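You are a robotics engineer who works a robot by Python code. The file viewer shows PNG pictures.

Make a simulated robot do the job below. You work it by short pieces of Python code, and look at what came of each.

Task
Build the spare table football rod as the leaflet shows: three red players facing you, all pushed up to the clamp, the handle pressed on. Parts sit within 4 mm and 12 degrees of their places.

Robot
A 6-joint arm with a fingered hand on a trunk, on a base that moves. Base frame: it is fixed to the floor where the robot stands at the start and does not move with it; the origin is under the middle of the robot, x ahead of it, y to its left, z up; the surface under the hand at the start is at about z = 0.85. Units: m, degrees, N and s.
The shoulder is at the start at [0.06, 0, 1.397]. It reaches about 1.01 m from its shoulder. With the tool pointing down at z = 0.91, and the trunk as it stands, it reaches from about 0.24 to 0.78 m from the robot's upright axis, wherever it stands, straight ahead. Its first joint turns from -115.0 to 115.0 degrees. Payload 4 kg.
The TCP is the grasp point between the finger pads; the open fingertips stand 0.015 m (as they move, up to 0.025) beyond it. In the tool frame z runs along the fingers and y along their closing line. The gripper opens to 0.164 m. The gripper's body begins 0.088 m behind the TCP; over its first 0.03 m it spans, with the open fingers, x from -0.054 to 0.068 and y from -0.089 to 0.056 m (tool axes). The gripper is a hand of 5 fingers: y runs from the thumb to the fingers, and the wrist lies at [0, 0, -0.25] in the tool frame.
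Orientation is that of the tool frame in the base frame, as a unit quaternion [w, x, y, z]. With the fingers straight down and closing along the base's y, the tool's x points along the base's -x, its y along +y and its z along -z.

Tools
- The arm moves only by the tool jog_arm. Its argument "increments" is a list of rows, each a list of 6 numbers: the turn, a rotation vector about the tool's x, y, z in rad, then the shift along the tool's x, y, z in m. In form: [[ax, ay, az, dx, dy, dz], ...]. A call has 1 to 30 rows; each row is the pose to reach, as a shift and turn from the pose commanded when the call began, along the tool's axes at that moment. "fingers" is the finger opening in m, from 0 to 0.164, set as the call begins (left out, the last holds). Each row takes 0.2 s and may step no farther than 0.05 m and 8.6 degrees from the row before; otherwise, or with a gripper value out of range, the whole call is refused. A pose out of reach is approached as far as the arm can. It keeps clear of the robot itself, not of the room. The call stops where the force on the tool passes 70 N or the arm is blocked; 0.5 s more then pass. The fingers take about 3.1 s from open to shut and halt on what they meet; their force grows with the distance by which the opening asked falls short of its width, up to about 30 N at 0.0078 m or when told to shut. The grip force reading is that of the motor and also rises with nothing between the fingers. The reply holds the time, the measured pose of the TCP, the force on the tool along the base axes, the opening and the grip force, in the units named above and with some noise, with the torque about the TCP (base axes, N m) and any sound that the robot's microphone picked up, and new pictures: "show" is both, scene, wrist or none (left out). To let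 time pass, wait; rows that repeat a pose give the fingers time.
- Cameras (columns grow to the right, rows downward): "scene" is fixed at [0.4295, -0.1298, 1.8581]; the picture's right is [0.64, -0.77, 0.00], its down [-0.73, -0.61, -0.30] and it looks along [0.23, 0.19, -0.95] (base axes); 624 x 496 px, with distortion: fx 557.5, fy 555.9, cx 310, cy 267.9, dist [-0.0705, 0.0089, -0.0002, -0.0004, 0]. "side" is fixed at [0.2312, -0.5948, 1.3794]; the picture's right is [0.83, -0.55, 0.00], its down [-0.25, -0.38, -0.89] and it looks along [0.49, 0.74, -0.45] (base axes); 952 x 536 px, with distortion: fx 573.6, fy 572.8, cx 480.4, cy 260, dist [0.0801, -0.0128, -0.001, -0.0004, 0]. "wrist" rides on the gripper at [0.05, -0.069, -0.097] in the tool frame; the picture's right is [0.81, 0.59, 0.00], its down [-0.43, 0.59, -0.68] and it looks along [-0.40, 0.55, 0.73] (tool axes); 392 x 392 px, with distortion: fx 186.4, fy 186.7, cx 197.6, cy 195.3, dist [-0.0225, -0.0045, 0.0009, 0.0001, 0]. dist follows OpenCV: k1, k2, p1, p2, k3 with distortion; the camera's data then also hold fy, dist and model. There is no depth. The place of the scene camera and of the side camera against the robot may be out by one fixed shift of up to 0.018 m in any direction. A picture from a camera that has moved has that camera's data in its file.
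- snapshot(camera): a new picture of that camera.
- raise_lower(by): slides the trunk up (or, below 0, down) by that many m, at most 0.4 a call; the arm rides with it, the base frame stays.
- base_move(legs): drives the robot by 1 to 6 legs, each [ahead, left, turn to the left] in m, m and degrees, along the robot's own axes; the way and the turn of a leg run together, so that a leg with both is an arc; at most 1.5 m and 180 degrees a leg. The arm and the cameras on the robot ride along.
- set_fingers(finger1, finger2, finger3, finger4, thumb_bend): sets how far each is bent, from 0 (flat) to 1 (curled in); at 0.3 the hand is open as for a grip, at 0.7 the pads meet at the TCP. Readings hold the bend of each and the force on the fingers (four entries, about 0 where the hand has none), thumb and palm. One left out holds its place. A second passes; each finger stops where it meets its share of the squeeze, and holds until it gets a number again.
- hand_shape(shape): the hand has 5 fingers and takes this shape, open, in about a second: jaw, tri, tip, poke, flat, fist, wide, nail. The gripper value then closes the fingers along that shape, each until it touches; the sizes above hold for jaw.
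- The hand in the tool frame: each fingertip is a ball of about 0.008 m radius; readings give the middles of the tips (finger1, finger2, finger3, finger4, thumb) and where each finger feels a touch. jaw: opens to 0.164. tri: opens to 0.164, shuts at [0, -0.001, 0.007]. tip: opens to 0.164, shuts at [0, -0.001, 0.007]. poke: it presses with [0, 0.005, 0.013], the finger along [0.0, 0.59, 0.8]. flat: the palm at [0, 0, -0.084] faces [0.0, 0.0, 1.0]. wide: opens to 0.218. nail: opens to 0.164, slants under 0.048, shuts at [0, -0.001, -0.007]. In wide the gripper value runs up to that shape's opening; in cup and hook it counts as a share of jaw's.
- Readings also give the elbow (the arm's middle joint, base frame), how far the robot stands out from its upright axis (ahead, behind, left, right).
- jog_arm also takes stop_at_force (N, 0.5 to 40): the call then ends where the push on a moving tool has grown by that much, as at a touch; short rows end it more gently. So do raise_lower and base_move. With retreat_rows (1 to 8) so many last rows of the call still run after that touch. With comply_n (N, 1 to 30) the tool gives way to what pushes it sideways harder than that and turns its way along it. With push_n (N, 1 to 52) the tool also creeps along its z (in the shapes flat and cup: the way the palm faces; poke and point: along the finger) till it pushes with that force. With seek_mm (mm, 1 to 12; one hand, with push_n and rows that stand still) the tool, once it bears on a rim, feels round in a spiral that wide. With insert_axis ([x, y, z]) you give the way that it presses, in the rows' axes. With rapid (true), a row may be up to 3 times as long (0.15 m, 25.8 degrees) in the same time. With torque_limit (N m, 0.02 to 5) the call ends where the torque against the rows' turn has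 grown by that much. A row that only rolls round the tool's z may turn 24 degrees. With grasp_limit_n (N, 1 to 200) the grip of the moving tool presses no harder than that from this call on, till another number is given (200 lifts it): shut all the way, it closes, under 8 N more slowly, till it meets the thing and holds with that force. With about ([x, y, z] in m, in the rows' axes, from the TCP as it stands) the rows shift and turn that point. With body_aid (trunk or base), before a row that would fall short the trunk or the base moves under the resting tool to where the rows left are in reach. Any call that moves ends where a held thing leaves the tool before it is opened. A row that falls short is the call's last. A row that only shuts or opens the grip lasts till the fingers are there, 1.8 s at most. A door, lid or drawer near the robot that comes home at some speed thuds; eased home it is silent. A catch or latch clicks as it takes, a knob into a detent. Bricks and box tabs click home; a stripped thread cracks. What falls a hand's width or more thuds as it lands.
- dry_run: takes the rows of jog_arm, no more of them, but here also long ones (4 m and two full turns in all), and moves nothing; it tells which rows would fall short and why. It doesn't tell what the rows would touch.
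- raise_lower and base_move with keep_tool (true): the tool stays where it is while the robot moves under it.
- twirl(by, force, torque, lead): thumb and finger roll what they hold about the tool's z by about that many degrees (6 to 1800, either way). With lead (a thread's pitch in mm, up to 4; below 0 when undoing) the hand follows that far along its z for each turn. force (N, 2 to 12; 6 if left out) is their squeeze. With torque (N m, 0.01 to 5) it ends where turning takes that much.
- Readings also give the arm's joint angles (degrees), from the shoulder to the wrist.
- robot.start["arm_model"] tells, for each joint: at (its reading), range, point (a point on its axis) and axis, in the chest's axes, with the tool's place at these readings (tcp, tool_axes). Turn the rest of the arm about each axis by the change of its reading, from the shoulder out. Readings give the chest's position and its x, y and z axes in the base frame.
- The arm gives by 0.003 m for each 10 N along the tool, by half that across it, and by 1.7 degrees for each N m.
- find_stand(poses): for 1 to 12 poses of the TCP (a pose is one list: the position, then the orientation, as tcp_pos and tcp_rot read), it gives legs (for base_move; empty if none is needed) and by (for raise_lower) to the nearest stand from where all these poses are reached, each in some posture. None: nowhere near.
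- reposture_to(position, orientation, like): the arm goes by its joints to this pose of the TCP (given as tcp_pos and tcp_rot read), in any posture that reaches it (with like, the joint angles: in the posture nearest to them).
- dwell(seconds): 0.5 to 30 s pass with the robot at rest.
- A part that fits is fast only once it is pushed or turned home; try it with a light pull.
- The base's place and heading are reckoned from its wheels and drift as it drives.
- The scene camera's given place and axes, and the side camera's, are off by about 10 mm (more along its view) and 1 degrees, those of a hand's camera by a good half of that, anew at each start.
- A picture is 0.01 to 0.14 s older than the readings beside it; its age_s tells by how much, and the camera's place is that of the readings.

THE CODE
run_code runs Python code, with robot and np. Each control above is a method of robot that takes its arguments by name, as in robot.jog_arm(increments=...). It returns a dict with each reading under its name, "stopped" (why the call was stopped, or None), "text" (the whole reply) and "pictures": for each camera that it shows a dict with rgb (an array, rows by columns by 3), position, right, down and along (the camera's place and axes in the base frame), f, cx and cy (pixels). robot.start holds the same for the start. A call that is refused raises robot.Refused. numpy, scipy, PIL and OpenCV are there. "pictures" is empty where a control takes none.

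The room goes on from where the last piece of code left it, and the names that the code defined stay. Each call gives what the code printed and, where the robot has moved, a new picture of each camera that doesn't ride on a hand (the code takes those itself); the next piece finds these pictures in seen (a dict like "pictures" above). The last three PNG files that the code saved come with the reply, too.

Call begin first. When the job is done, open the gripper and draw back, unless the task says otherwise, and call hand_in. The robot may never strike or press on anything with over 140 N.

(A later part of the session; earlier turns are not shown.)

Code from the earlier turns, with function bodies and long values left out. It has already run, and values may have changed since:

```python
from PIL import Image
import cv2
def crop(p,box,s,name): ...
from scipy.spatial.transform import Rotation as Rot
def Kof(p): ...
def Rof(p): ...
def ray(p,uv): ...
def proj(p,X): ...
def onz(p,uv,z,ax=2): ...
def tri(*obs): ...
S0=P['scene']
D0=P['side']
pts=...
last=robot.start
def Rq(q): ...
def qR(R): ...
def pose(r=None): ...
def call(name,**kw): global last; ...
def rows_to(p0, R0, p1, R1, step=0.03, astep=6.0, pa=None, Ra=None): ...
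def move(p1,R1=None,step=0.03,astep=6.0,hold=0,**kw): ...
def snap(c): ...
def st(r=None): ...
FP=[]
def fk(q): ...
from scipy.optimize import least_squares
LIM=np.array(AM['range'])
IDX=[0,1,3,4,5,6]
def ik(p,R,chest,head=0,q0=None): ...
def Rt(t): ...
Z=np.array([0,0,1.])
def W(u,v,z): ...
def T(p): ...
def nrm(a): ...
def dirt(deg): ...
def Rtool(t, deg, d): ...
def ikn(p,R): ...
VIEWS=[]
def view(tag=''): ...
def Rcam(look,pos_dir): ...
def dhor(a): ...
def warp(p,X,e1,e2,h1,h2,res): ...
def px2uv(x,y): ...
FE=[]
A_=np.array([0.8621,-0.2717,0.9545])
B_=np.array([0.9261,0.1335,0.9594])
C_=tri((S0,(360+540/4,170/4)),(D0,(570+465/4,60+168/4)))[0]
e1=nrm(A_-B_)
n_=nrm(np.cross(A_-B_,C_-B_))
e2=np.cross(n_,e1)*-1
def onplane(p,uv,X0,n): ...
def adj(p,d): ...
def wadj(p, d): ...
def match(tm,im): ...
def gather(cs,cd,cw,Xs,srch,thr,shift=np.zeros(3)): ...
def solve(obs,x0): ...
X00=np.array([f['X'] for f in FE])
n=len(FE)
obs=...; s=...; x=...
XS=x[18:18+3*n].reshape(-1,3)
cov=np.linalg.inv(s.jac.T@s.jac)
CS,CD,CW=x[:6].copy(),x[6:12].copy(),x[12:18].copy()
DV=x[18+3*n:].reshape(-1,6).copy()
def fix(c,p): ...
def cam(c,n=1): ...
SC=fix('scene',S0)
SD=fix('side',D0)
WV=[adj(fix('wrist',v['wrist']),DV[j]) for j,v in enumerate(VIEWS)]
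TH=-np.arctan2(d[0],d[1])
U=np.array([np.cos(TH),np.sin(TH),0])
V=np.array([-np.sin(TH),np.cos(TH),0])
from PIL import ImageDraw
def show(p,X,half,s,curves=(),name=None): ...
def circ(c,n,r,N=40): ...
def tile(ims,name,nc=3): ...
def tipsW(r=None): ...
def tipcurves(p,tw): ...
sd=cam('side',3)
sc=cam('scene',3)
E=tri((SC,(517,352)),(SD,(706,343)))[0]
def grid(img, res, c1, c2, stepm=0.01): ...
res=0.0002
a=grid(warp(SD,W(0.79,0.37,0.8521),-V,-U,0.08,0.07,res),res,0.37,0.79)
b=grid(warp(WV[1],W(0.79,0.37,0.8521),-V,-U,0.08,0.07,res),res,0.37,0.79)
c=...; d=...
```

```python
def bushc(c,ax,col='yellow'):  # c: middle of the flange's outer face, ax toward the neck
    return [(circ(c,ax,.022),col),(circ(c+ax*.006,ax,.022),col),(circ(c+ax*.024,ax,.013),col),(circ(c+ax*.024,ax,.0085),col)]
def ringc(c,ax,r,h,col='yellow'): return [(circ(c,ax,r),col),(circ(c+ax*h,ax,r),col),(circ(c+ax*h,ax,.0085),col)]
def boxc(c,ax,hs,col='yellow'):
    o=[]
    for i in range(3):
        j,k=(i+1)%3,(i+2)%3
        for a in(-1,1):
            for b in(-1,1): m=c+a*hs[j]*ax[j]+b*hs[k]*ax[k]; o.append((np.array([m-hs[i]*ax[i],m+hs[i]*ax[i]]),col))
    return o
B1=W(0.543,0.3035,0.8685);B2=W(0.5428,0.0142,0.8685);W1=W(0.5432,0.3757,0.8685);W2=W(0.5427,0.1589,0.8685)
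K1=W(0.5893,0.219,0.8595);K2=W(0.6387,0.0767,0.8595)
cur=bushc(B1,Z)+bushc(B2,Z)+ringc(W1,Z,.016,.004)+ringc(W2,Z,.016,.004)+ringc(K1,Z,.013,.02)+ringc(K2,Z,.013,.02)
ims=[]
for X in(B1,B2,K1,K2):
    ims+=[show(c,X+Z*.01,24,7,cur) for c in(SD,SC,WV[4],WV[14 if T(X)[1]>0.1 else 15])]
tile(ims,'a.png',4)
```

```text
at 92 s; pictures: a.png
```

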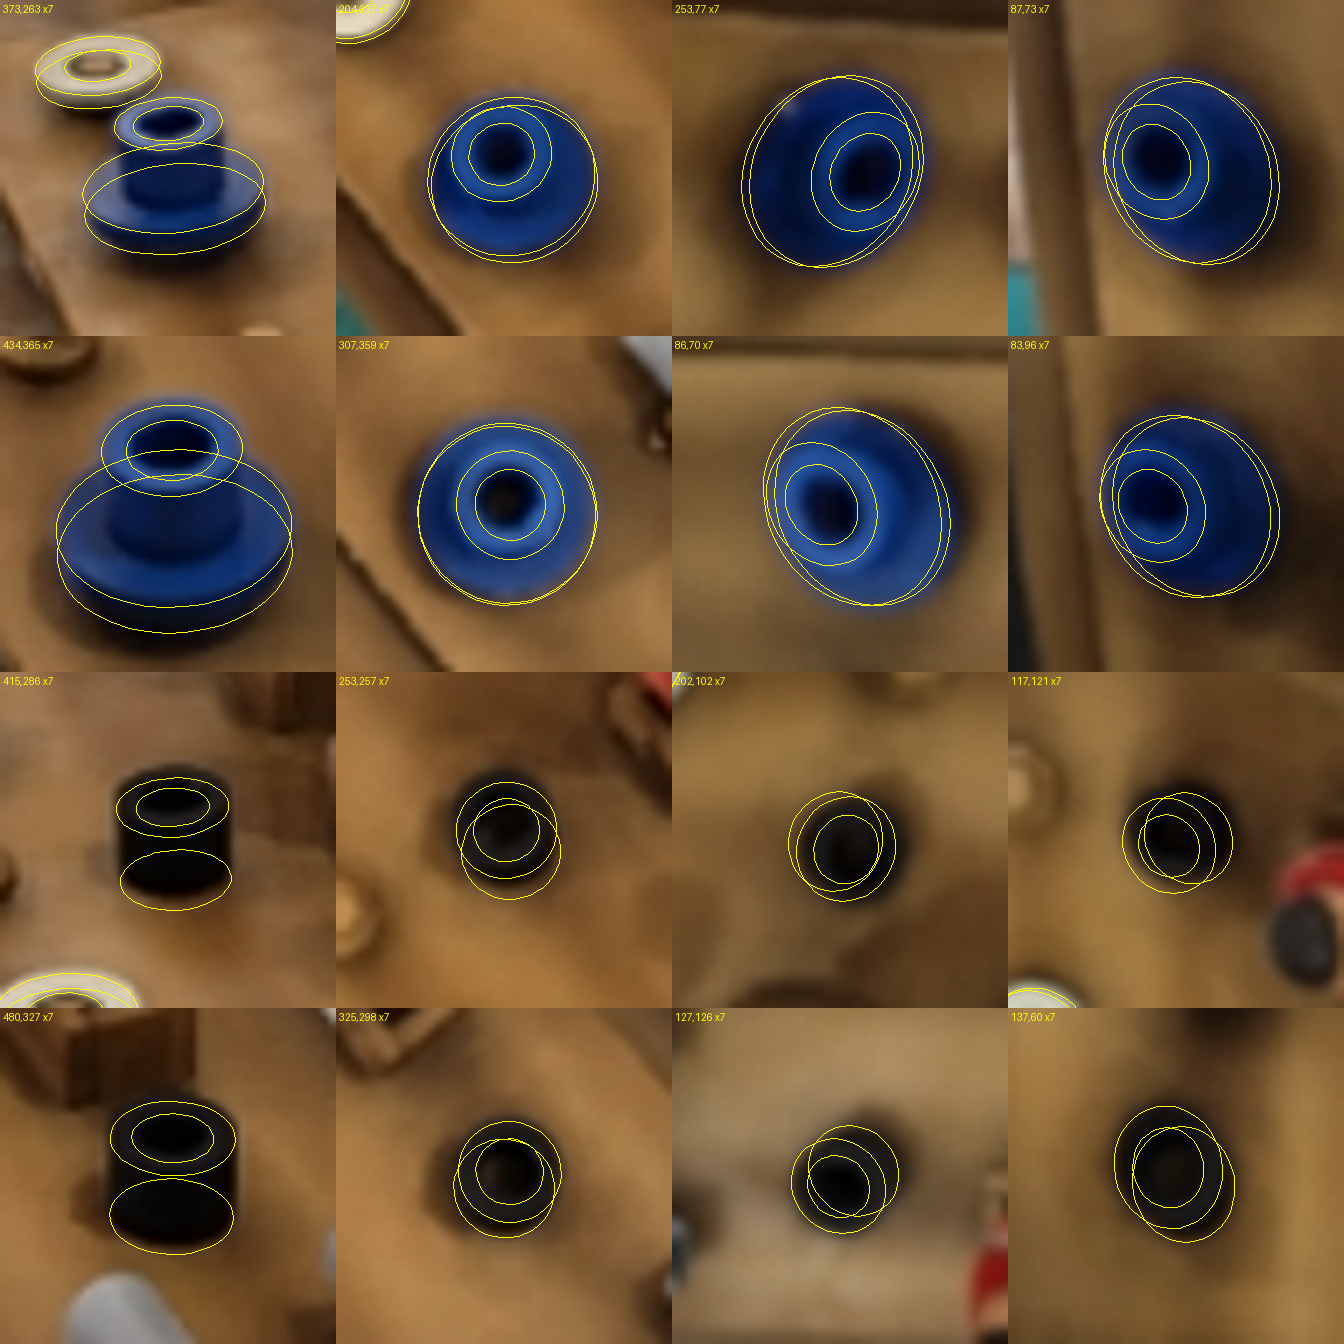

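```python
FA=[-18,54,126,198,270]; FN=['finger1','finger2','finger3','finger4','thumb_bend']
FPa=np.array(FP)
def tip_rz(b): return np.array([np.interp(b,FPa[:,0],FPa[:,2]),np.interp(b,FPa[:,0],FPa[:,3])])
def finger_chain(b):
    B=np.array([0.043,-0.087]);t=tip_rz(b);L=(0.053,0.033,0.020); d=np.linalg.norm(t-B)
    def ch(k): 
        a=np.array([0,-k,-1.75*k]); return np.cumsum(np.array(L)[:,None]*np.c_[np.sin(a),np.cos(a)],0)
    ks=np.linspace(0,1.6,161); k=ks[np.argmin([abs(np.linalg.norm(ch(k)[-1])-d) for k in ks])]; c=ch(k)
    a=np.arctan2(*(t-B))-np.arctan2(*c[-1]); Rm=np.array([[np.cos(a),np.sin(a)],[-np.sin(a),np.cos(a)]])
    return np.vstack([B,B+c@Rm.T])
def hand_pts(bends):
    o=[];nm=[]
    for i,b in enumerate(bends):
        c=finger_chain(b)
        for s_ in range(3):
            for t in np.linspace(0,1,6):
                rz=c[s_]*(1-t)+c[s_+1]*t; o.append(np.r_[dirt(FA[i])[:2]*rz[0],rz[1],0.0115 if s_<2 else 0.0095]); nm.append(f'f{i+1}.{s_}')
    for z,r_ in[(-0.096,0.045),(-0.12,0.045),(-0.15,0.032),(-0.18,0.035),(-0.22,0.045),(-0.25,0.05),(-0.28,0.045)]:
        for a in range(0,360,20): o.append(np.r_[dirt(a)[:2]*r_,z,0.012]); nm.append('body')
    for k in(0,0.5,1): o.append(np.r_[np.array([0.055,-0.076,-0.103])*(1-k)+k*np.array([0.04,-0.055,-0.13]),0.02]); nm.append('cam')
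    return np.array(o),nm
def sdbox(P,lo,hi):
    q=np.maximum(np.array(lo)-P,P-np.array(hi)); return np.linalg.norm(np.maximum(q,0),axis=1)+np.minimum(q.max(1),0)
ROD=np.array([0.783,-0.143,0.986])
OBS={'table':((0.48,-0.26,0.5),(1.15,1.2,0.852)),'tray':((0.503,-0.18,0.8),(0.683,0.425,0.86)),'clamp':((0.76,0.418,0.85),(0.806,0.475,1.012)),'clampfoot':((0.73,0.41,0.8),(0.836,0.5,0.862)),
 'shelf':((0.895,-0.115,0.85),(1.15,0.33,0.938)),'pA':((0.634,0.345,0.85),(0.67,0.38,0.982)),'pBlue':((0.634,0.272,0.85),(0.67,0.306,0.982)),'pC':((0.634,0.2,0.85),(0.67,0.233,0.982)),'pD':((0.634,0.125,0.85),(0.67,0.16,0.982)),
 'tube1':((0.605,-0.135,0.85),(0.625,0.03,0.895)),'tube2':((0.66,-0.135,0.85),(0.68,0.03,0.895)),'handle':((0.52,-0.17,0.85),(0.565,-0.055,0.895)),'cyl':((0.56,0.48,0.85),(0.62,0.54,0.93))}
LN=nrm(T(np.cross(XS[23]-XS[30],XS[18]-XS[30]))); LN*=np.sign(LN[2]); LP=T(XS[30])
def clear(p,R,bends,skip=(),top=4):
    h,nm=hand_pts(bends); P=T(p+h[:,:3]@R.T); o={}
    D={k:sdbox(P,*b) for k,b in OBS.items()}
    D['rod']=np.sqrt((P[:,0]-ROD[0])**2+(P[:,2]-ROD[2])**2+np.maximum(ROD[1]-P[:,1],0)**2)-0.008
    D['leaf']=np.sqrt(np.maximum((P-LP)@LN,0)**2+np.maximum(np.maximum(-0.115-P[:,1],P[:,1]-0.33),0)**2+np.maximum(np.maximum(P[:,2]-1.23,0.93-P[:,2]),0)**2)
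    for k,d in D.items():
        if k in skip: continue
        d=d-h[:,3]; i=d.argmin(); o[k]=(round(d[i]*1000),nm[i])
    return sorted(o.items(),key=lambda x:x[1][0])[:top]
def pinch_bends(L,b,up=0.3,low=1.0):
    o=[up]*5;o[L]=low;o[(L+1)%5]=b;o[(L-1)%5]=b; return o
def pinch_pt(L,half): return dirt(FA[L])*half/np.tan(np.radians(72))+[0,0,0.0068]
def Rpinch(L,a,n,h):
    # n: world direction of the part's 'up' axis, h: world direction (normal to n) in which the hand points
    a=np.radians(a); return Rtool(-np.cos(a)*n+np.sin(a)*nrm(h),FA[L],-n)
def hphi(f): return np.sin(np.radians(f))*U-np.cos(np.radians(f))*Z
print(finger_chain(1.0),finger_chain(0.63),LN)
for L in(1,3):
    for az in(0,20,40):
        R=Rpinch(L,55,Z,dhor(az)); p=B1+Z*0.017-R@pinch_pt(L,0.02); print('pick',L,az,ikn(p,R),clear(p,R,pinch_bends(L,0.57)))
    for f in(20,45,70):
        R=Rpinch(L,55,V,hphi(f)); p=W(*ROD)-R@pinch_pt(L,0.02); print('top',L,f,ikn(p,R),clear(p,R,pinch_bends(L,0.63),top=3))
    for f in(20,45,70):
        R=Rpinch(L,55,-V,hphi(f))
        for v in(-0.15,0.39): p=W(ROD[0],v,ROD[2])-R@pinch_pt(L,0.02); print('bot',L,f,v,ikn(p,R),clear(p,R,pinch_bends(L,0.63),top=4))
```

```text
[[ 0.043  -0.087 ]
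 [ 0.027  -0.0365]
 [-0.0057 -0.0321]
 [-0.0208 -0.0452]] [[ 0.043  -0.087 ]
 [ 0.0532 -0.035 ]
 [ 0.0386 -0.0054]
 [ 0.0224  0.0064]] [-0.8669 -0.0029  0.4985]
pick 1 0 [array([ -51.,   76.,  112., -123.,   59.,   45.]), array([ -51.,   76.,  112.,   57.,  -59., -135.])] [('tray', (13, 'f1.2')), ('table', (21, 'f1.2')), ('pA', (36, 'f4.2')), ('pC', (39, 'f5.2'))]
pick 1 20 [array([ -42.,   77.,  119., -152.,   69.,   45.]), array([ -42.,   77.,  119.,   28.,  -69., -135.])] [('tray', (13, 'f1.2')), ('pBlue', (20, 'f5.2')), ('table', (21, 'f1.2')), ('pC', (38, 'f5.2'))]
pick 1 40 [array([-27.,  78., 121., 178.,  74.,  35.]), array([ -27.,   78.,  121.,   -2.,  -74., -145.])] [('tray', (13, 'f1.2')), ('pBlue', (13, 'f5.2')), ('table', (21, 'f1.2')), ('pA', (47, 'f5.2'))]
top 1 20 [array([  11.,   62.,   94.,  -84.,   35., -152.]), array([ 11.,  62.,  94.,  96., -35.,  28.])] [('rod', (4, 'f1.2')), ('shelf', (43, 'f5.2')), ('leaf', (53, 'f5.2'))]
top 1 45 [array([  11.,   64.,  104., -128.,   46.,  -96.]), array([ 11.,  64., 104.,  52., -46.,  84.])] [('rod', (4, 'f1.2')), ('table', (55, 'f4.2')), ('shelf', (58, 'f5.2'))]
top 1 70 [array([  11.,   74.,  103., -143.,   71.,  -68.]), array([ 11.,  74., 103.,  37., -71., 112.])] [('rod', (4, 'f1.2')), ('table', (59, 'f4.2')), ('tube2', (63, 'f3.0'))]
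bot 1 20 -0.15 [array([  41.,   70.,   73.,   52.,   54., -129.]), array([  41.,   70.,   73., -128.,  -54.,   51.])] [('rod', (5, 'f1.2')), ('table', (63, 'f5.2')), ('tray', (89, 'f5.2')), ('tube2', (100, 'f5.2'))]
bot 1 20 0.39 [array([ -12.,   66.,   83.,   93.,   25., -123.]), array([-12.,  66.,  83., -87., -25.,  57.])] [('rod', (4, 'f3.2')), ('clamp', (18, 'f1.2')), ('pBlue', (19, 'cam')), ('pA', (41, 'cam'))]
bot 1 45 -0.15 [array([  45.,   70.,   84.,   82.,   54., -173.]), array([ 45.,  70.,  84., -98., -54.,   7.])] [('rod', (5, 'f3.2')), ('table', (55, 'f5.2')), ('tube2', (86, 'f1.0')), ('tray', (106, 'f5.2'))]
bot 1 45 0.39 [array([-16.,  67.,  94., 155.,  37., 166.]), array([-16.,  67.,  94., -25., -37., -14.])] [('pBlue', (-19, 'cam')), ('rod', (4, 'f3.2')), ('clamp', (18, 'f3.2')), ('pA', (27, 'cam'))]
bot 1 70 -0.15 [array([ 48.,  79.,  84., 100.,  70., 156.]), array([ 48.,  79.,  84., -80., -70., -24.])] [('rod', (5, 'f3.2')), ('table', (54, 'cam')), ('tube2', (69, 'f1.0')), ('tray', (71, 'cam'))]
bot 1 70 0.39 [array([-18.,  76.,  93., 172.,  63., 139.]), array([-18.,  76.,  93.,  -8., -63., -41.])] [('pBlue', (-20, 'cam')), ('pA', (-1, 'body')), ('rod', (4, 'f3.2')), ('clamp', (18, 'f1.2'))]
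pick 3 0 [array([ -51.,   76.,  112., -123.,   59.,  -99.]), array([-51.,  76., 112.,  57., -59.,  81.])] [('tray', (13, 'f3.2')), ('table', (21, 'f3.2')), ('pA', (36, 'f1.2')), ('pC', (39, 'f2.2'))]
pick 3 20 [array([ -42.,   77.,  119., -152.,   69.,  -99.]), array([-42.,  77., 119.,  28., -69.,  81.])] [('tray', (13, 'f3.2')), ('pBlue', (20, 'f2.2')), ('table', (21, 'f3.2')), ('pC', (38, 'f2.2'))]
pick 3 40 [array([ -27.,   78.,  121.,  178.,   74., -109.]), array([-27.,  78., 121.,  -2., -74.,  71.])] [('tray', (13, 'f3.2')), ('pBlue', (13, 'f2.2')), ('table', (21, 'f3.2')), ('pA', (47, 'f2.2'))]
top 3 20 [array([ 11.,  62.,  94., -84.,  35.,  64.]), array([  11.,   62.,   94.,   96.,  -35., -116.])] [('rod', (4, 'f3.2')), ('shelf', (43, 'f2.2')), ('leaf', (53, 'f2.2'))]
top 3 45 [array([  11.,   64.,  104., -128.,   46.,  120.]), array([ 11.,  64., 104.,  52., -46., -60.])] [('rod', (4, 'f3.2')), ('table', (55, 'f1.2')), ('tube2', (57, 'cam'))]
top 3 70 [array([  11.,   74.,  103., -143.,   71.,  148.]), array([ 11.,  74., 103.,  37., -71., -32.])] [('rod', (4, 'f3.2')), ('tube2', (12, 'cam')), ('tray', (46, 'cam'))]
bot 3 20 -0.15 [array([41., 70., 73., 52., 54., 87.]), array([  41.,   70.,   73., -128.,  -54.,  -93.])] [('rod', (5, 'f3.2')), ('table', (63, 'f2.2')), ('tray', (89, 'f2.2')), ('tube2', (100, 'f2.2'))]
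bot 3 20 0.39 [array([-12.,  66.,  83.,  93.,  25.,  93.]), array([-12.,  66.,  83., -87., -25., -87.])] [('rod', (4, 'f5.2')), ('clamp', (18, 'f3.2')), ('shelf', (43, 'f1.2')), ('pA', (46, 'f3.0'))]
bot 3 45 -0.15 [array([45., 70., 84., 82., 54., 43.]), array([  45.,   70.,   84.,  -98.,  -54., -137.])] [('rod', (5, 'f5.2')), ('table', (55, 'f2.2')), ('tube2', (86, 'f3.0')), ('tray', (106, 'f2.2'))]
bot 3 45 0.39 [array([-16.,  67.,  94., 155.,  37.,  22.]), array([ -16.,   67.,   94.,  -25.,  -37., -158.])] [('rod', (4, 'f5.2')), ('clamp', (18, 'f5.2')), ('pA', (29, 'f3.0')), ('pBlue', (29, 'body'))]
bot 3 70 -0.15 [array([ 48.,  79.,  84., 100.,  70.,  12.]), array([  48.,   79.,   84.,  -80.,  -70., -168.])] [('rod', (5, 'f5.2')), ('table', (59, 'f2.2')), ('tube2', (69, 'f3.0')), ('tray', (91, 'f3.0'))]
bot 3 70 0.39 [array([-18.,  76.,  93., 172.,  63.,  -5.]), array([-18.,  76.,  93.,  -8., -63., 175.])] [('pBlue', (-5, 'body')), ('pA', (-1, 'body')), ('rod', (4, 'f5.2')), ('clamp', (18, 'f3.2'))]
at 92 s; pictures: none, as the robot has not moved
```

```python
def chest(): return np.array(last['chest position']),last['robot x, y, heading'][2]
def fk2(q):
    def Rz(a): return Rot.from_euler('z',a,degrees=True).as_matrix()
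    def Ry(a): return Rot.from_euler('y',a,degrees=True).as_matrix()
    c,h=chest(); C=Rz(h); A=Rz(-q[0])
    el=A@Ry(q[1]+6.2)@[0,0,0.355]; w=el+A@Ry(q[1]+6.2+q[3]-11.8)@[0,0,0.4064]
    R=A@Ry(q[1]+q[3])@Rz(q[4])@Ry(q[5])@Rz(q[6]+90)
    return c+C@(w+np.array([0.0585,-0.002,0.0004])+0.25*R[:,2]),C@R
def iknear(p,R,q):
    o=ik(p,R,*chest())
    if o is None: return None
    o=[x+np.r_[0,0,0,0,np.round((q[4]-x[4])/360)*360,0,np.round((q[6]-x[6])/360)*360] for x in o]
    return min(o,key=lambda x:abs(x-q).sum())
def oklim(q): return bool(np.all((q[IDX]>=LIM[IDX,0]+1)&(q[IDX]<=LIM[IDX,1]-1)))
BEND=[0.3]*5
def fingers(b,only=None):
    global BEND
    kw={FN[i]:float(b[i]) for i in range(5) if only is None or i in only}
    for i in range(5):
        if only is None or i in only: BEND[i]=b[i]
    return call('set_fingers',**kw)
def lin(a,b,step=0.02,astep=5):
    (pa,Ra),(pb,Rb)=a,b; rv=Rot.from_matrix(Ra.T@Rb).as_rotvec()
    n=int(max(1,np.ceil(np.linalg.norm(pb-pa)/step),np.ceil(np.degrees(np.linalg.norm(rv))/astep)))
    return [(pa+(pb-pa)*i/n,Ra@Rot.from_rotvec(rv*i/n).as_matrix()) for i in range(1,n+1)]
def jpath(qa,qb):
    for n in range(2,200):
        ps=[fk2(qa+(qb-qa)*i/n) for i in range(n+1)]
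        if abs(qb-qa).max()/n<7 and all(np.linalg.norm(a[0]-b[0])<0.03 and Rot.from_matrix(a[1].T@b[1]).magnitude()<0.12 for a,b in zip(ps,ps[1:])): return ps[1:]
def qnow(): return iknear(*pose(),np.array(last['joint angles']))
def check(path,bends=None,skip=(),q=None,quiet=False):
    q=qnow() if q is None else q; worst={};bad=[];mj=0
    for i,(p,R) in enumerate(path):
        q2=iknear(p,R,q)
        if q2 is None: bad.append((i,'reach')); continue
        mj=max(mj,abs(q2-q).max()); q=q2
        if not oklim(q): bad.append((i,q[IDX].round()))
        for k,(d,nm) in clear(p,R,bends or BEND,skip):
            if k not in worst or d<worst[k][0]: worst[k]=(d,nm,i)
    w=sorted(worst.items(),key=lambda x:x[1][0])[:4]
    if not quiet: print(len(path),'rows; end',q[IDX].round(),'maxjump',round(mj),'bad',bad[:2],w)
    return (not bad),w[0][1][0],q
def run(path,**kw):
    for k in range(0,len(path),28):
        p0,R0=pose(); rows=[[float(x) for x in np.r_[Rot.from_matrix(R0.T@R).as_rotvec(),R0.T@(p-p0)]] for p,R in path[k:k+28]]
        r=call('jog_arm',increments=rows,**kw)
        if r['stopped']: break
    return r
def go(p,R=None,minc=3,skip=(),step=0.02,astep=5,**kw):
    R=pose()[1] if R is None else R; path=lin(pose(),(np.array(p),R),step,astep); ok,c,q=check(path,skip=skip,quiet=True)
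    if not ok or c<minc: check(path,skip=skip); raise Exception('path refused')
    return run(path,**kw)
def jgo(p,R,branch,minc=15,skip=(),dry=False):
    qb=ik(p,R,*chest())[branch]; path=jpath(qnow(),qb); ok,c,q=check(path,skip=skip)
    if dry: return
    if not ok or c<minc: raise Exception('path refused')
    r=run(path); print('J',last['joint angles']); return r
def avg(n=4):
    rs=[call('dwell',seconds=0.5) for _ in range(n)]
    p=np.mean([r['tcp_pos'] for r in rs],0); R=Rot.from_matrix([Rq(r['tcp_rot']) for r in rs]).mean().as_matrix()
    return dict(p=p,R=R,tips=np.mean([r['fingertips'] for r in rs],0),F=np.mean([r.get('mean force',r['ft_force']) for r in rs],0),ff=np.mean([r['finger forces'] for r in rs],0),sd=np.std([r['tcp_pos'] for r in rs],0),sdt=np.std([r['fingertips'] for r in rs],0).mean())
print(fk2(qnow()),pose())
fingers(pinch_bends(1,0.57)); print(last['bend'],last['fingertips'],last['finger forces'])
R=Rpinch(1,55,V,hphi(20)); pp=W(ROD[0],-0.11,ROD[2])-R@pinch_pt(1,0.015)
jgo(pp-hphi(20)*0.12+Z*0.05,R,0,dry=True)
a=avg();print(a)
```

```text
(array([ 0.6827, -0.1663,  1.1005]), array([[ 0.889 ,  0.4546,  0.0541],
       [ 0.4051, -0.8362,  0.3696],
       [ 0.2133, -0.3067, -0.9276]])) (array([ 0.6827, -0.1663,  1.1005]), array([[ 0.889 ,  0.4546,  0.0541],
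       [ 0.4051, -0.8362,  0.3696],
       [ 0.2133, -0.3067, -0.9276]]))
[0.4, 0.4, 0.4, 0.3, 0.3] [[0.0648, -0.0211, 0.0113], [0.0398, 0.0541, 0.0121], [-0.0404, 0.0554, 0.0114], [-0.0856, -0.028, 0.0068], [-0.0001, -0.0895, 0.0064]] [0.0, 0.0, 0.0, 0.0, 0.1, 0.0]
42 rows; end [   7.   36.  111.  -70.   39. -165.] maxjump 4 bad [] [('rod', (85, 'f4.2', 28)), ('pD', (159, 'f5.2', 0)), ('tube1', (169, 'f4.2', 4)), ('tube2', (170, 'f4.2', 6))]
{'p': array([ 0.6827, -0.1663,  1.1004]), 'R': array([[ 0.889 ,  0.4546,  0.0541],
       [ 0.4051, -0.8362,  0.3696],
       [ 0.2133, -0.3067, -0.9276]]), 'tips': array([[ 0.0368, -0.0115,  0.0077],
       [ 0.0045,  0.0054, -0.008 ],
       [-0.0228,  0.0318,  0.0075],
       [-0.0849, -0.0282,  0.0067],
       [ 0.0003, -0.0915,  0.0066]]), 'F': array([-0.115 ,  0.075 , -0.2025]), 'ff': array([0.025, 0.   , 0.05 , 0.05 , 0.075, 0.05 ]), 'sd': array([0., 0., 0.]), 'sdt': np.float64(0.004265979363050628)}
at 95 s; pictures: scene, side
```

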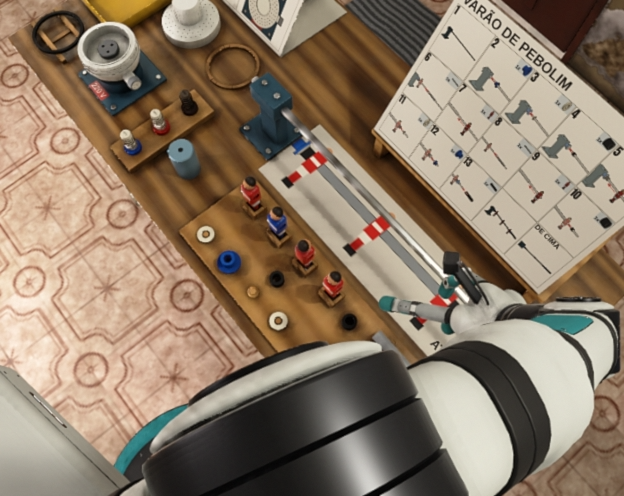

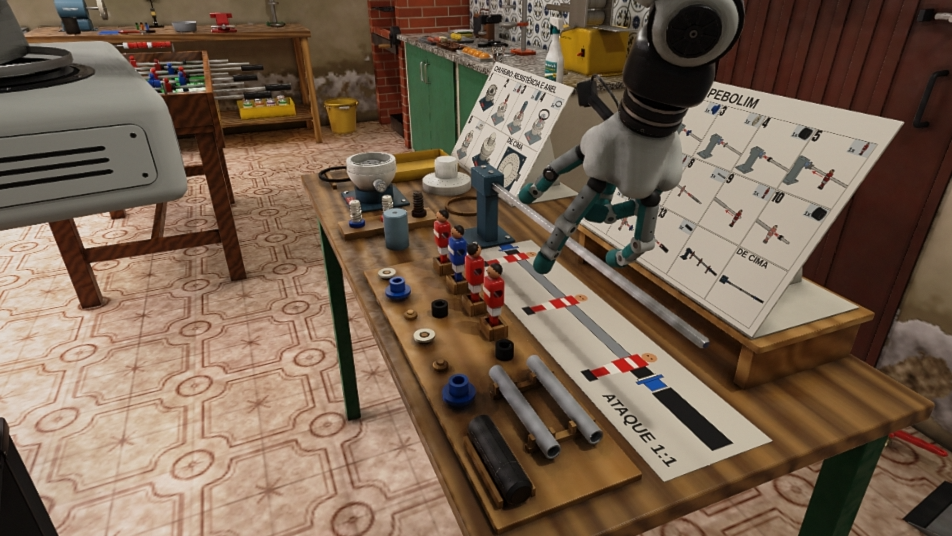

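```python
def settle():
    for _ in range(10):
        a=np.array(last['fingertips']); call('dwell',seconds=0.5)
        if abs(np.array(last['fingertips'])-a).max()<0.0015: break
    return last
def fingers(b,only=None):
    kw={FN[i]:float(b[i]) for i in range(5) if only is None or i in only}
    for i in range(5):
        if only is None or i in only: BEND[i]=b[i]
    call('set_fingers',**kw); return settle()
def pinch(L,b): return fingers([b]*5,[(L+1)%5,(L-1)%5])
settle(); print(last['bend'],last['fingertips'])
R=Rpinch(1,55,V,hphi(35)); pp=W(ROD[0],-0.11,ROD[2])-R@pinch_pt(1,0.016)
jgo(pp-hphi(35)*0.1+Z*0.05,R,0)
go(pp,R); call('dwell',seconds=0.5); print(T(pose()[0]-pp),np.degrees(Rot.from_matrix(pose()[1].T@R).as_rotvec()))
for b in(0.63,0.65,0.66,0.67,0.68):
    pinch(1,b); tw=T(tipsW()); e=nrm(tw[0]-tw[2]); print(b,last['bend'],last['finger forces'],last['mean force'],'along pinch',((tw[[0,2]]-ROD)@e*1000).round(1),'across',((tw[[0,2]]-ROD)@T(hphi(35))*1000).round(1))
    if max(last['finger forces'])>6: break
sd=cam('side',2); w=cam('wrist',2)
tile([show(sd,pp,100,4,tipcurves(sd,tipsW())),show(w,pp,100,4,tipcurves(w,tipsW()))],'a.png')
```

```text
[0.56, 1.0, 0.56, 0.3, 0.3] [[0.0351, -0.0112, 0.0069], [-0.0121, -0.0168, -0.0464], [-0.021, 0.0298, 0.0058], [-0.0849, -0.0282, 0.0067], [0.0005, -0.0922, 0.0067]]
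41 rows; end [   7.   38.  121. -105.   39. -121.] maxjump 3 bad [] [('rod', (73, 'f4.2', 33)), ('tube2', (149, 'f4.2', 40)), ('pD', (158, 'f5.2', 0)), ('tube1', (159, 'f3.2', 13))]
J [6.8, 37.6, 0.0, 121.6, -105.6, 38.9, -120.7]
[ 0.0007 -0.0026  0.0019] [-0.0418 -0.0657 -0.2174]
0.63 [0.63, 1.0, 0.63, 0.3, 0.3] [0.0, 0.0, 0.0, 0.0, 0.1, 0.0] [0.05, -0.04, -0.24] along pinch [ 23.1 -19.5] across [-2.3 -1.9]
0.65 [0.65, 1.0, 0.65, 0.3, 0.3] [0.0, 0.0, 0.1, 0.0, 0.0, 0.0] [-0.36, -0.22, -0.27] along pinch [ 19.1 -16.2] across [-3.3 -0.4]
0.66 [0.66, 1.0, 0.66, 0.3, 0.3] [0.0, 0.1, 0.1, 0.0, 0.0, 0.1] [-0.04, -0.42, -0.26] along pinch [ 17.4 -12.6] across [-0.9 -2. ]
0.67 [0.67, 1.0, 0.67, 0.3, 0.3] [0.1, 0.1, 2.7, 0.0, 0.0, 0.1] [-3.39, 0.63, -0.68] along pinch [ 15.2 -10.9] across [-0.7 -0.4]
0.68 [0.67, 1.0, 0.67, 0.3, 0.3] [3.4, 0.0, 6.0, 0.0, 0.0, 0.0] [-3.56, 0.26, 0.66] along pinch [ 11.3 -12.8] across [-2.  -0.7]
at 117 s; pictures: scene, side, a.png
```

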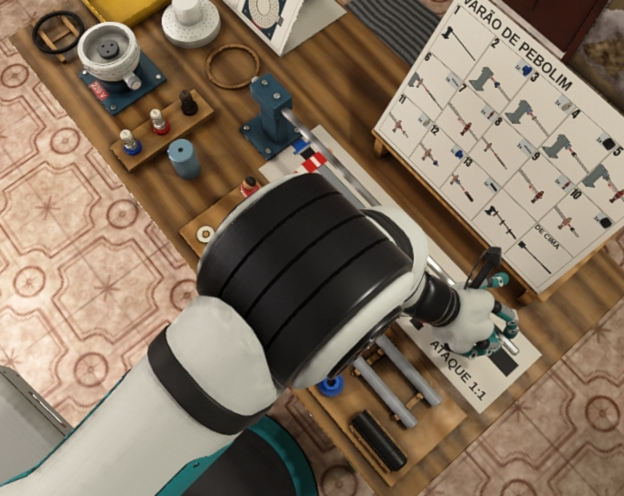

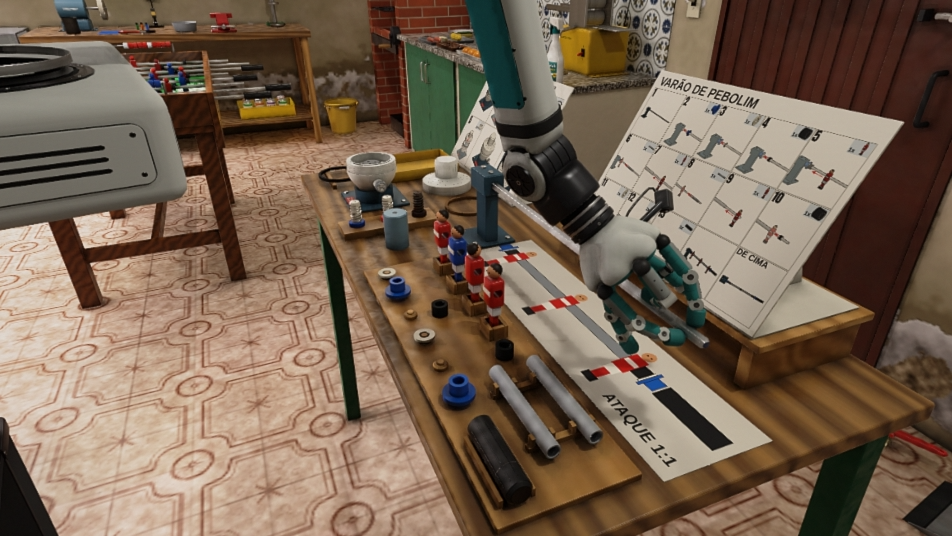

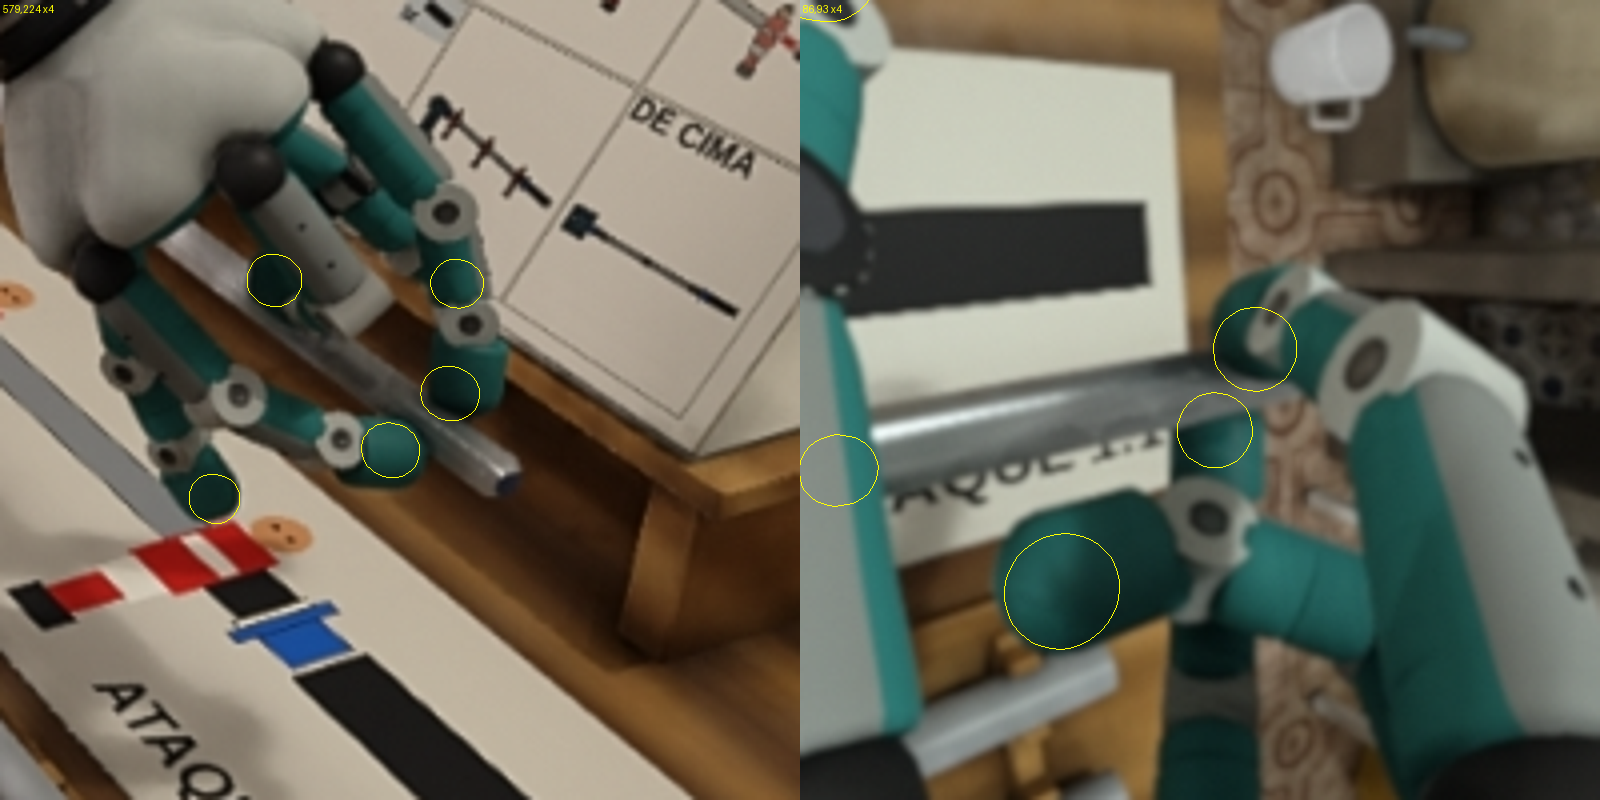

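```python
ROD=np.array([0.7835,-0.143,0.9863])
def perr(p,R): 
    a,b=pose(); return (T(a-p)*1000).round(1),np.degrees(Rot.from_matrix(b@R.T).as_rotvec()).round(2)
def fine(p,R,tol=0.0004,n=3):
    for _ in range(n):
        call('dwell',seconds=0.5); a,b=pose()
        if np.linalg.norm(a-p)<tol and Rot.from_matrix(b@R.T).magnitude()<0.005: break
        run([(p,R)]*2)
    return perr(p,R)
pinch(1,0.56)
go(pp-hphi(35)*0.1+Z*0.05,R)
R=Rpinch(1,55,Z,dhor(0)); pg=B1+Z*0.0175-R@pinch_pt(1,0.02)
jgo(pg+Z*0.2,R,0,dry=True)
print(check(lin((pg+Z*0.2,R),(pg,R)),q=ik(pg+Z*0.2,R,*chest())[0]))
```

```text
22 rows; end [ -51.   41.  135. -115.   53.   31.] maxjump 7 bad [] [('rod', (72, 'f4.2', 2)), ('pC', (72, 'f3.1', 12)), ('pD', (73, 'f3.1', 10)), ('pBlue', (83, 'f3.1', 15))]
11 rows; end [ -51.   76.  112. -123.   59.   45.] maxjump 3 bad [] [('tray', (13, 'f1.2', 10)), ('table', (21, 'f1.2', 10)), ('pA', (36, 'f4.2', 8)), ('pC', (39, 'f5.2', 8))]
(True, 13, array([ -50.931 ,   76.0625,    0.    ,  112.4421, -123.0288,   59.347 ,   44.7059]))
at 122 s; pictures: scene, side
```

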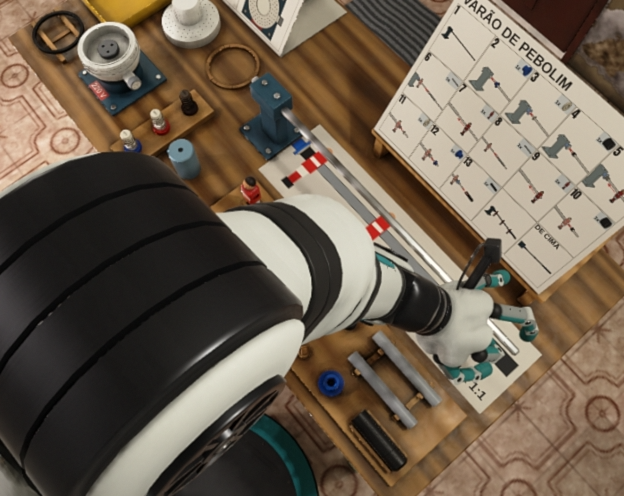

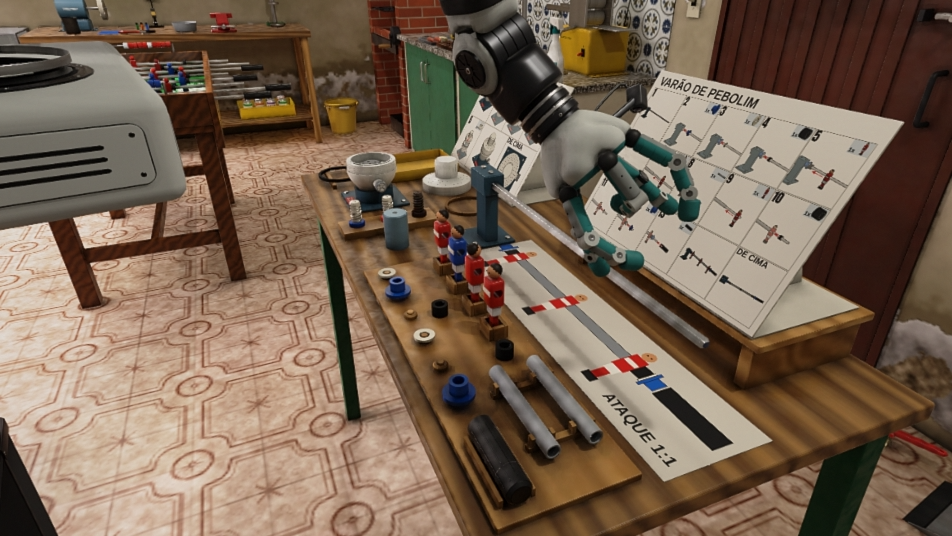

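```python
def dry(path):
    k=max(1,-(-len(path)//30)); ps=path[::-1][::k][::-1]; p0,R0=pose()
    r=robot.dry_run(increments=[[float(x) for x in np.r_[Rot.from_matrix(R0.T@R).as_rotvec(),R0.T@(p-p0)]] for p,R in ps]); print(r['text'][:400]); return r
path=jpath(qnow(),ik(pg+Z*0.17,R,*chest())[0]); check(path); dry(path+lin((pg+Z*0.17,R),(pg,R),0.05))
```

```text
23 rows; end [ -51.   46.  132. -117.   54.   35.] maxjump 7 bad [] [('pC', (54, 'f3.1', 13)), ('pD', (56, 'f3.1', 11)), ('pBlue', (63, 'f3.1', 16)), ('rod', (67, 'f4.2', 4))]
every row is in reach
fingertips at the last pose, as now bent (base frame): [[0.581, 0.165, 0.882], [0.562, 0.203, 0.939], [0.594, 0.231, 0.882], [0.645, 0.241, 0.95], [0.625, 0.135, 0.953]]
at 122 s; pictures: scene, side
```

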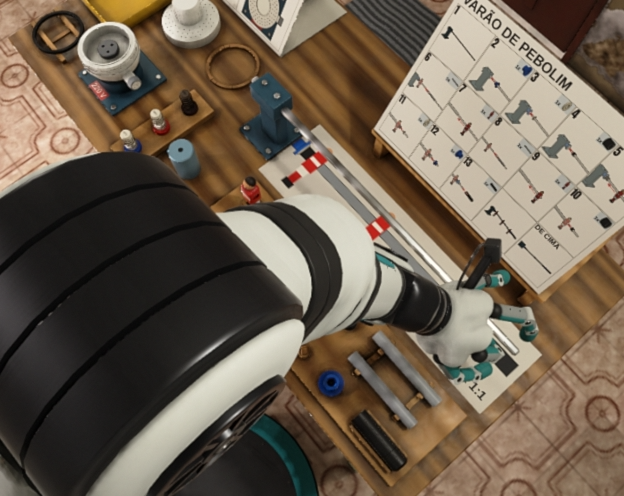

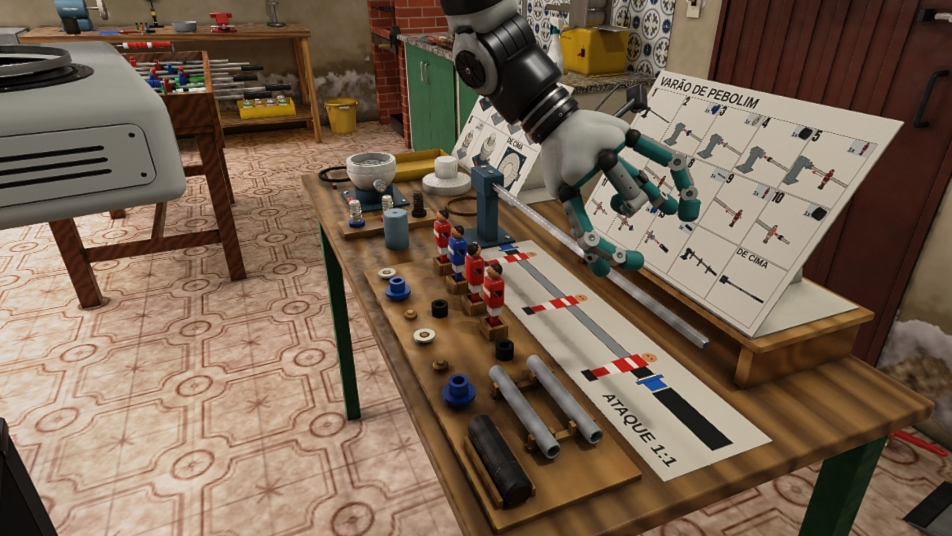

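```python
jgo(pg+Z*0.17,R,0)
go(pg+Z*0.025,R); print(fine(pg+Z*0.025,R)); print(last['chest position'])
def look3(X,curves=(),name='a.png',half=(45,35,55),n=2,tips=True):
    global sd,sc,w
    sd=cam('side',n); sc=cam('scene',n); w=cam('wrist',n); ims=[]
    for c,h in zip((sd,sc,w),half):
        ims.append(show(c,X,h,280/h,list(curves)+([(a,'cyan') for a,b in tipcurves(c,tipsW())] if tips else [])))
    tile(ims,name)
look3(B1+Z*0.02,bushc(B1,Z))
```

```text
23 rows; end [ -51.   46.  132. -117.   54.   35.] maxjump 7 bad [] [('pC', (54, 'f3.1', 13)), ('pD', (56, 'f3.1', 11)), ('pBlue', (63, 'f3.1', 16)), ('rod', (67, 'f4.2', 4))]
J [-50.4, 45.7, 0.0, 132.8, -117.6, 53.8, 34.1]
(array([ 0.5, -0.7, -0.5]), array([-0.21, -0.25,  0.23]))
[0.1196, -0.016, 1.3952]
at 132 s; pictures: scene, side, a.png
```

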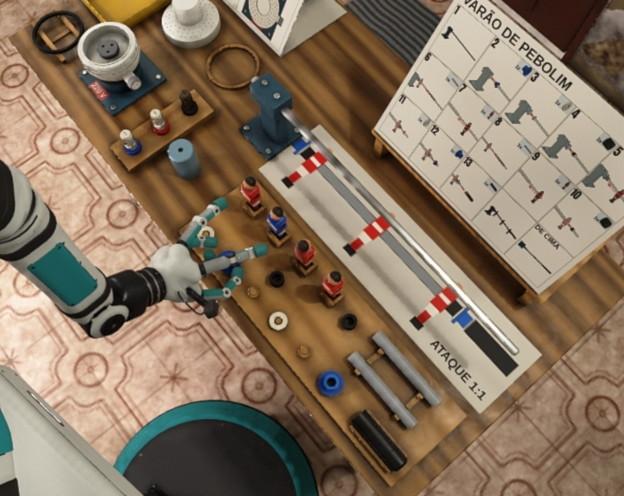

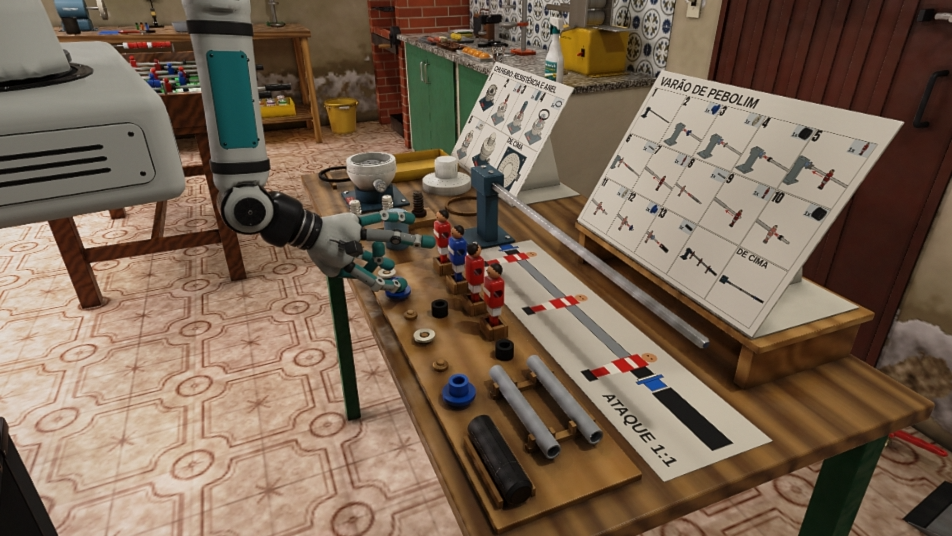

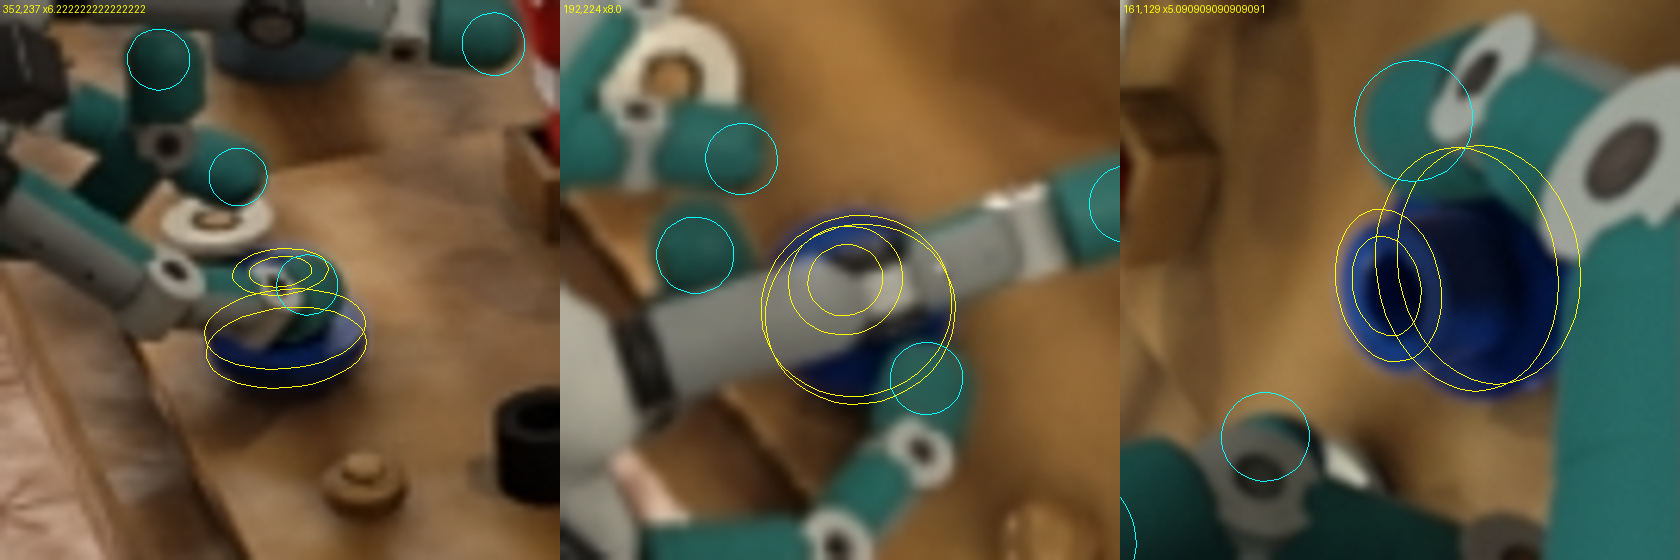

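```python
go(pg,R,step=0.008,stop_at_force=4); print(fine(pg,R),last['mean force'] if 'mean force' in last else last['ft_force'])
for b in(0.61,0.635,0.66,0.68):
    pinch(1,b); tw=T(tipsW()); print(b,last['bend'],last['finger forces'],last['mean force'],((tw[[0,2]]-T(B1))*1000).round(1).tolist())
look3(B1+Z*0.02,bushc(B1,Z)); print(last['text'])
```

```text
(array([-0.5, -2.2,  0.6]), array([-0.07,  0.2 ,  0.16])) [-0.3, -0.2, 0.0]
0.61 [0.61, 1.0, 0.61, 0.3, 0.3] [0.1, 0.1, 0.1, 0.0, 0.1, 0.1] [-0.42, 0.36, -0.32] [[-1.0, -27.3, 16.3], [-0.6, 22.7, 17.2]]
0.635 [0.63, 1.0, 0.63, 0.3, 0.3] [0.1, 0.1, 0.1, 0.0, 0.0, 0.0] [0.29, 0.08, 0.17] [[-0.2, -24.2, 17.7], [-1.1, 18.9, 18.2]]
0.66 [0.64, 1.0, 0.64, 0.3, 0.3] [9.5, 0.1, 9.5, 0.0, 0.0, 0.0] [-0.18, 0.04, 1.1] [[1.7, -20.3, 18.5], [1.5, 16.5, 17.8]]
0.68 [0.63, 1.0, 0.63, 0.3, 0.3] [6.1, 0.0, 6.2, 0.0, 0.1, 0.0] [-0.65, 0.18, 0.91] [[2.9, -20.7, 18.8], [4.7, 16.4, 18.6]]
time_s: 143.0
tcp_pos: [0.5865, 0.1971, 0.8961]
tcp_rot: [0.389, -0.33, 0.824, -0.246]
ft_force: [-0.4, 0.6, 0.6]
mean force: [-0.65, 0.18, 0.91]
moment: [0.0, 0.02, 0.05]
finger_gap: 0.0725
grip_force: 6.3
shape: fingers
bend: [0.63, 1.0, 0.63, 0.3, 0.3]
finger forces: [6.1, 0.0, 6.2, 0.0, 0.1, 0.0]
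fingertips: [[0.0174, -0.0076, 0.0095], [-0.0121, -0.0168, -0.0464], [-0.0132, 0.0134, 0.0112], [-0.0849, -0.0282, 0.0067], [0.0005, -0.0922, 0.0067]]
touch: [[0.012, -0.0045, 0.0112], -, [-0.0096, 0.0097, 0.012], -, -]
joint angles: [-50.5, 75.6, 0.0, 113.4, -124.0, 59.5, 45.1]
elbow: [0.3999, 0.252, 1.4475]
trunk travel left (down, up): [-0.925, 0.065]
robot x, y, heading: [0.1184, -0.0195, 0.2]
stands out: [0.538, 0.328, 0.353, 0.308]
chest position: [0.1194, -0.016, 1.3952]
chest axes: [[1.0, 0.0018, -0.0009], [-0.0018, 1.0, -0.0023], [0.0009, 0.0023, 1.0]]
at 143 s; pictures: scene, side, a.png
```

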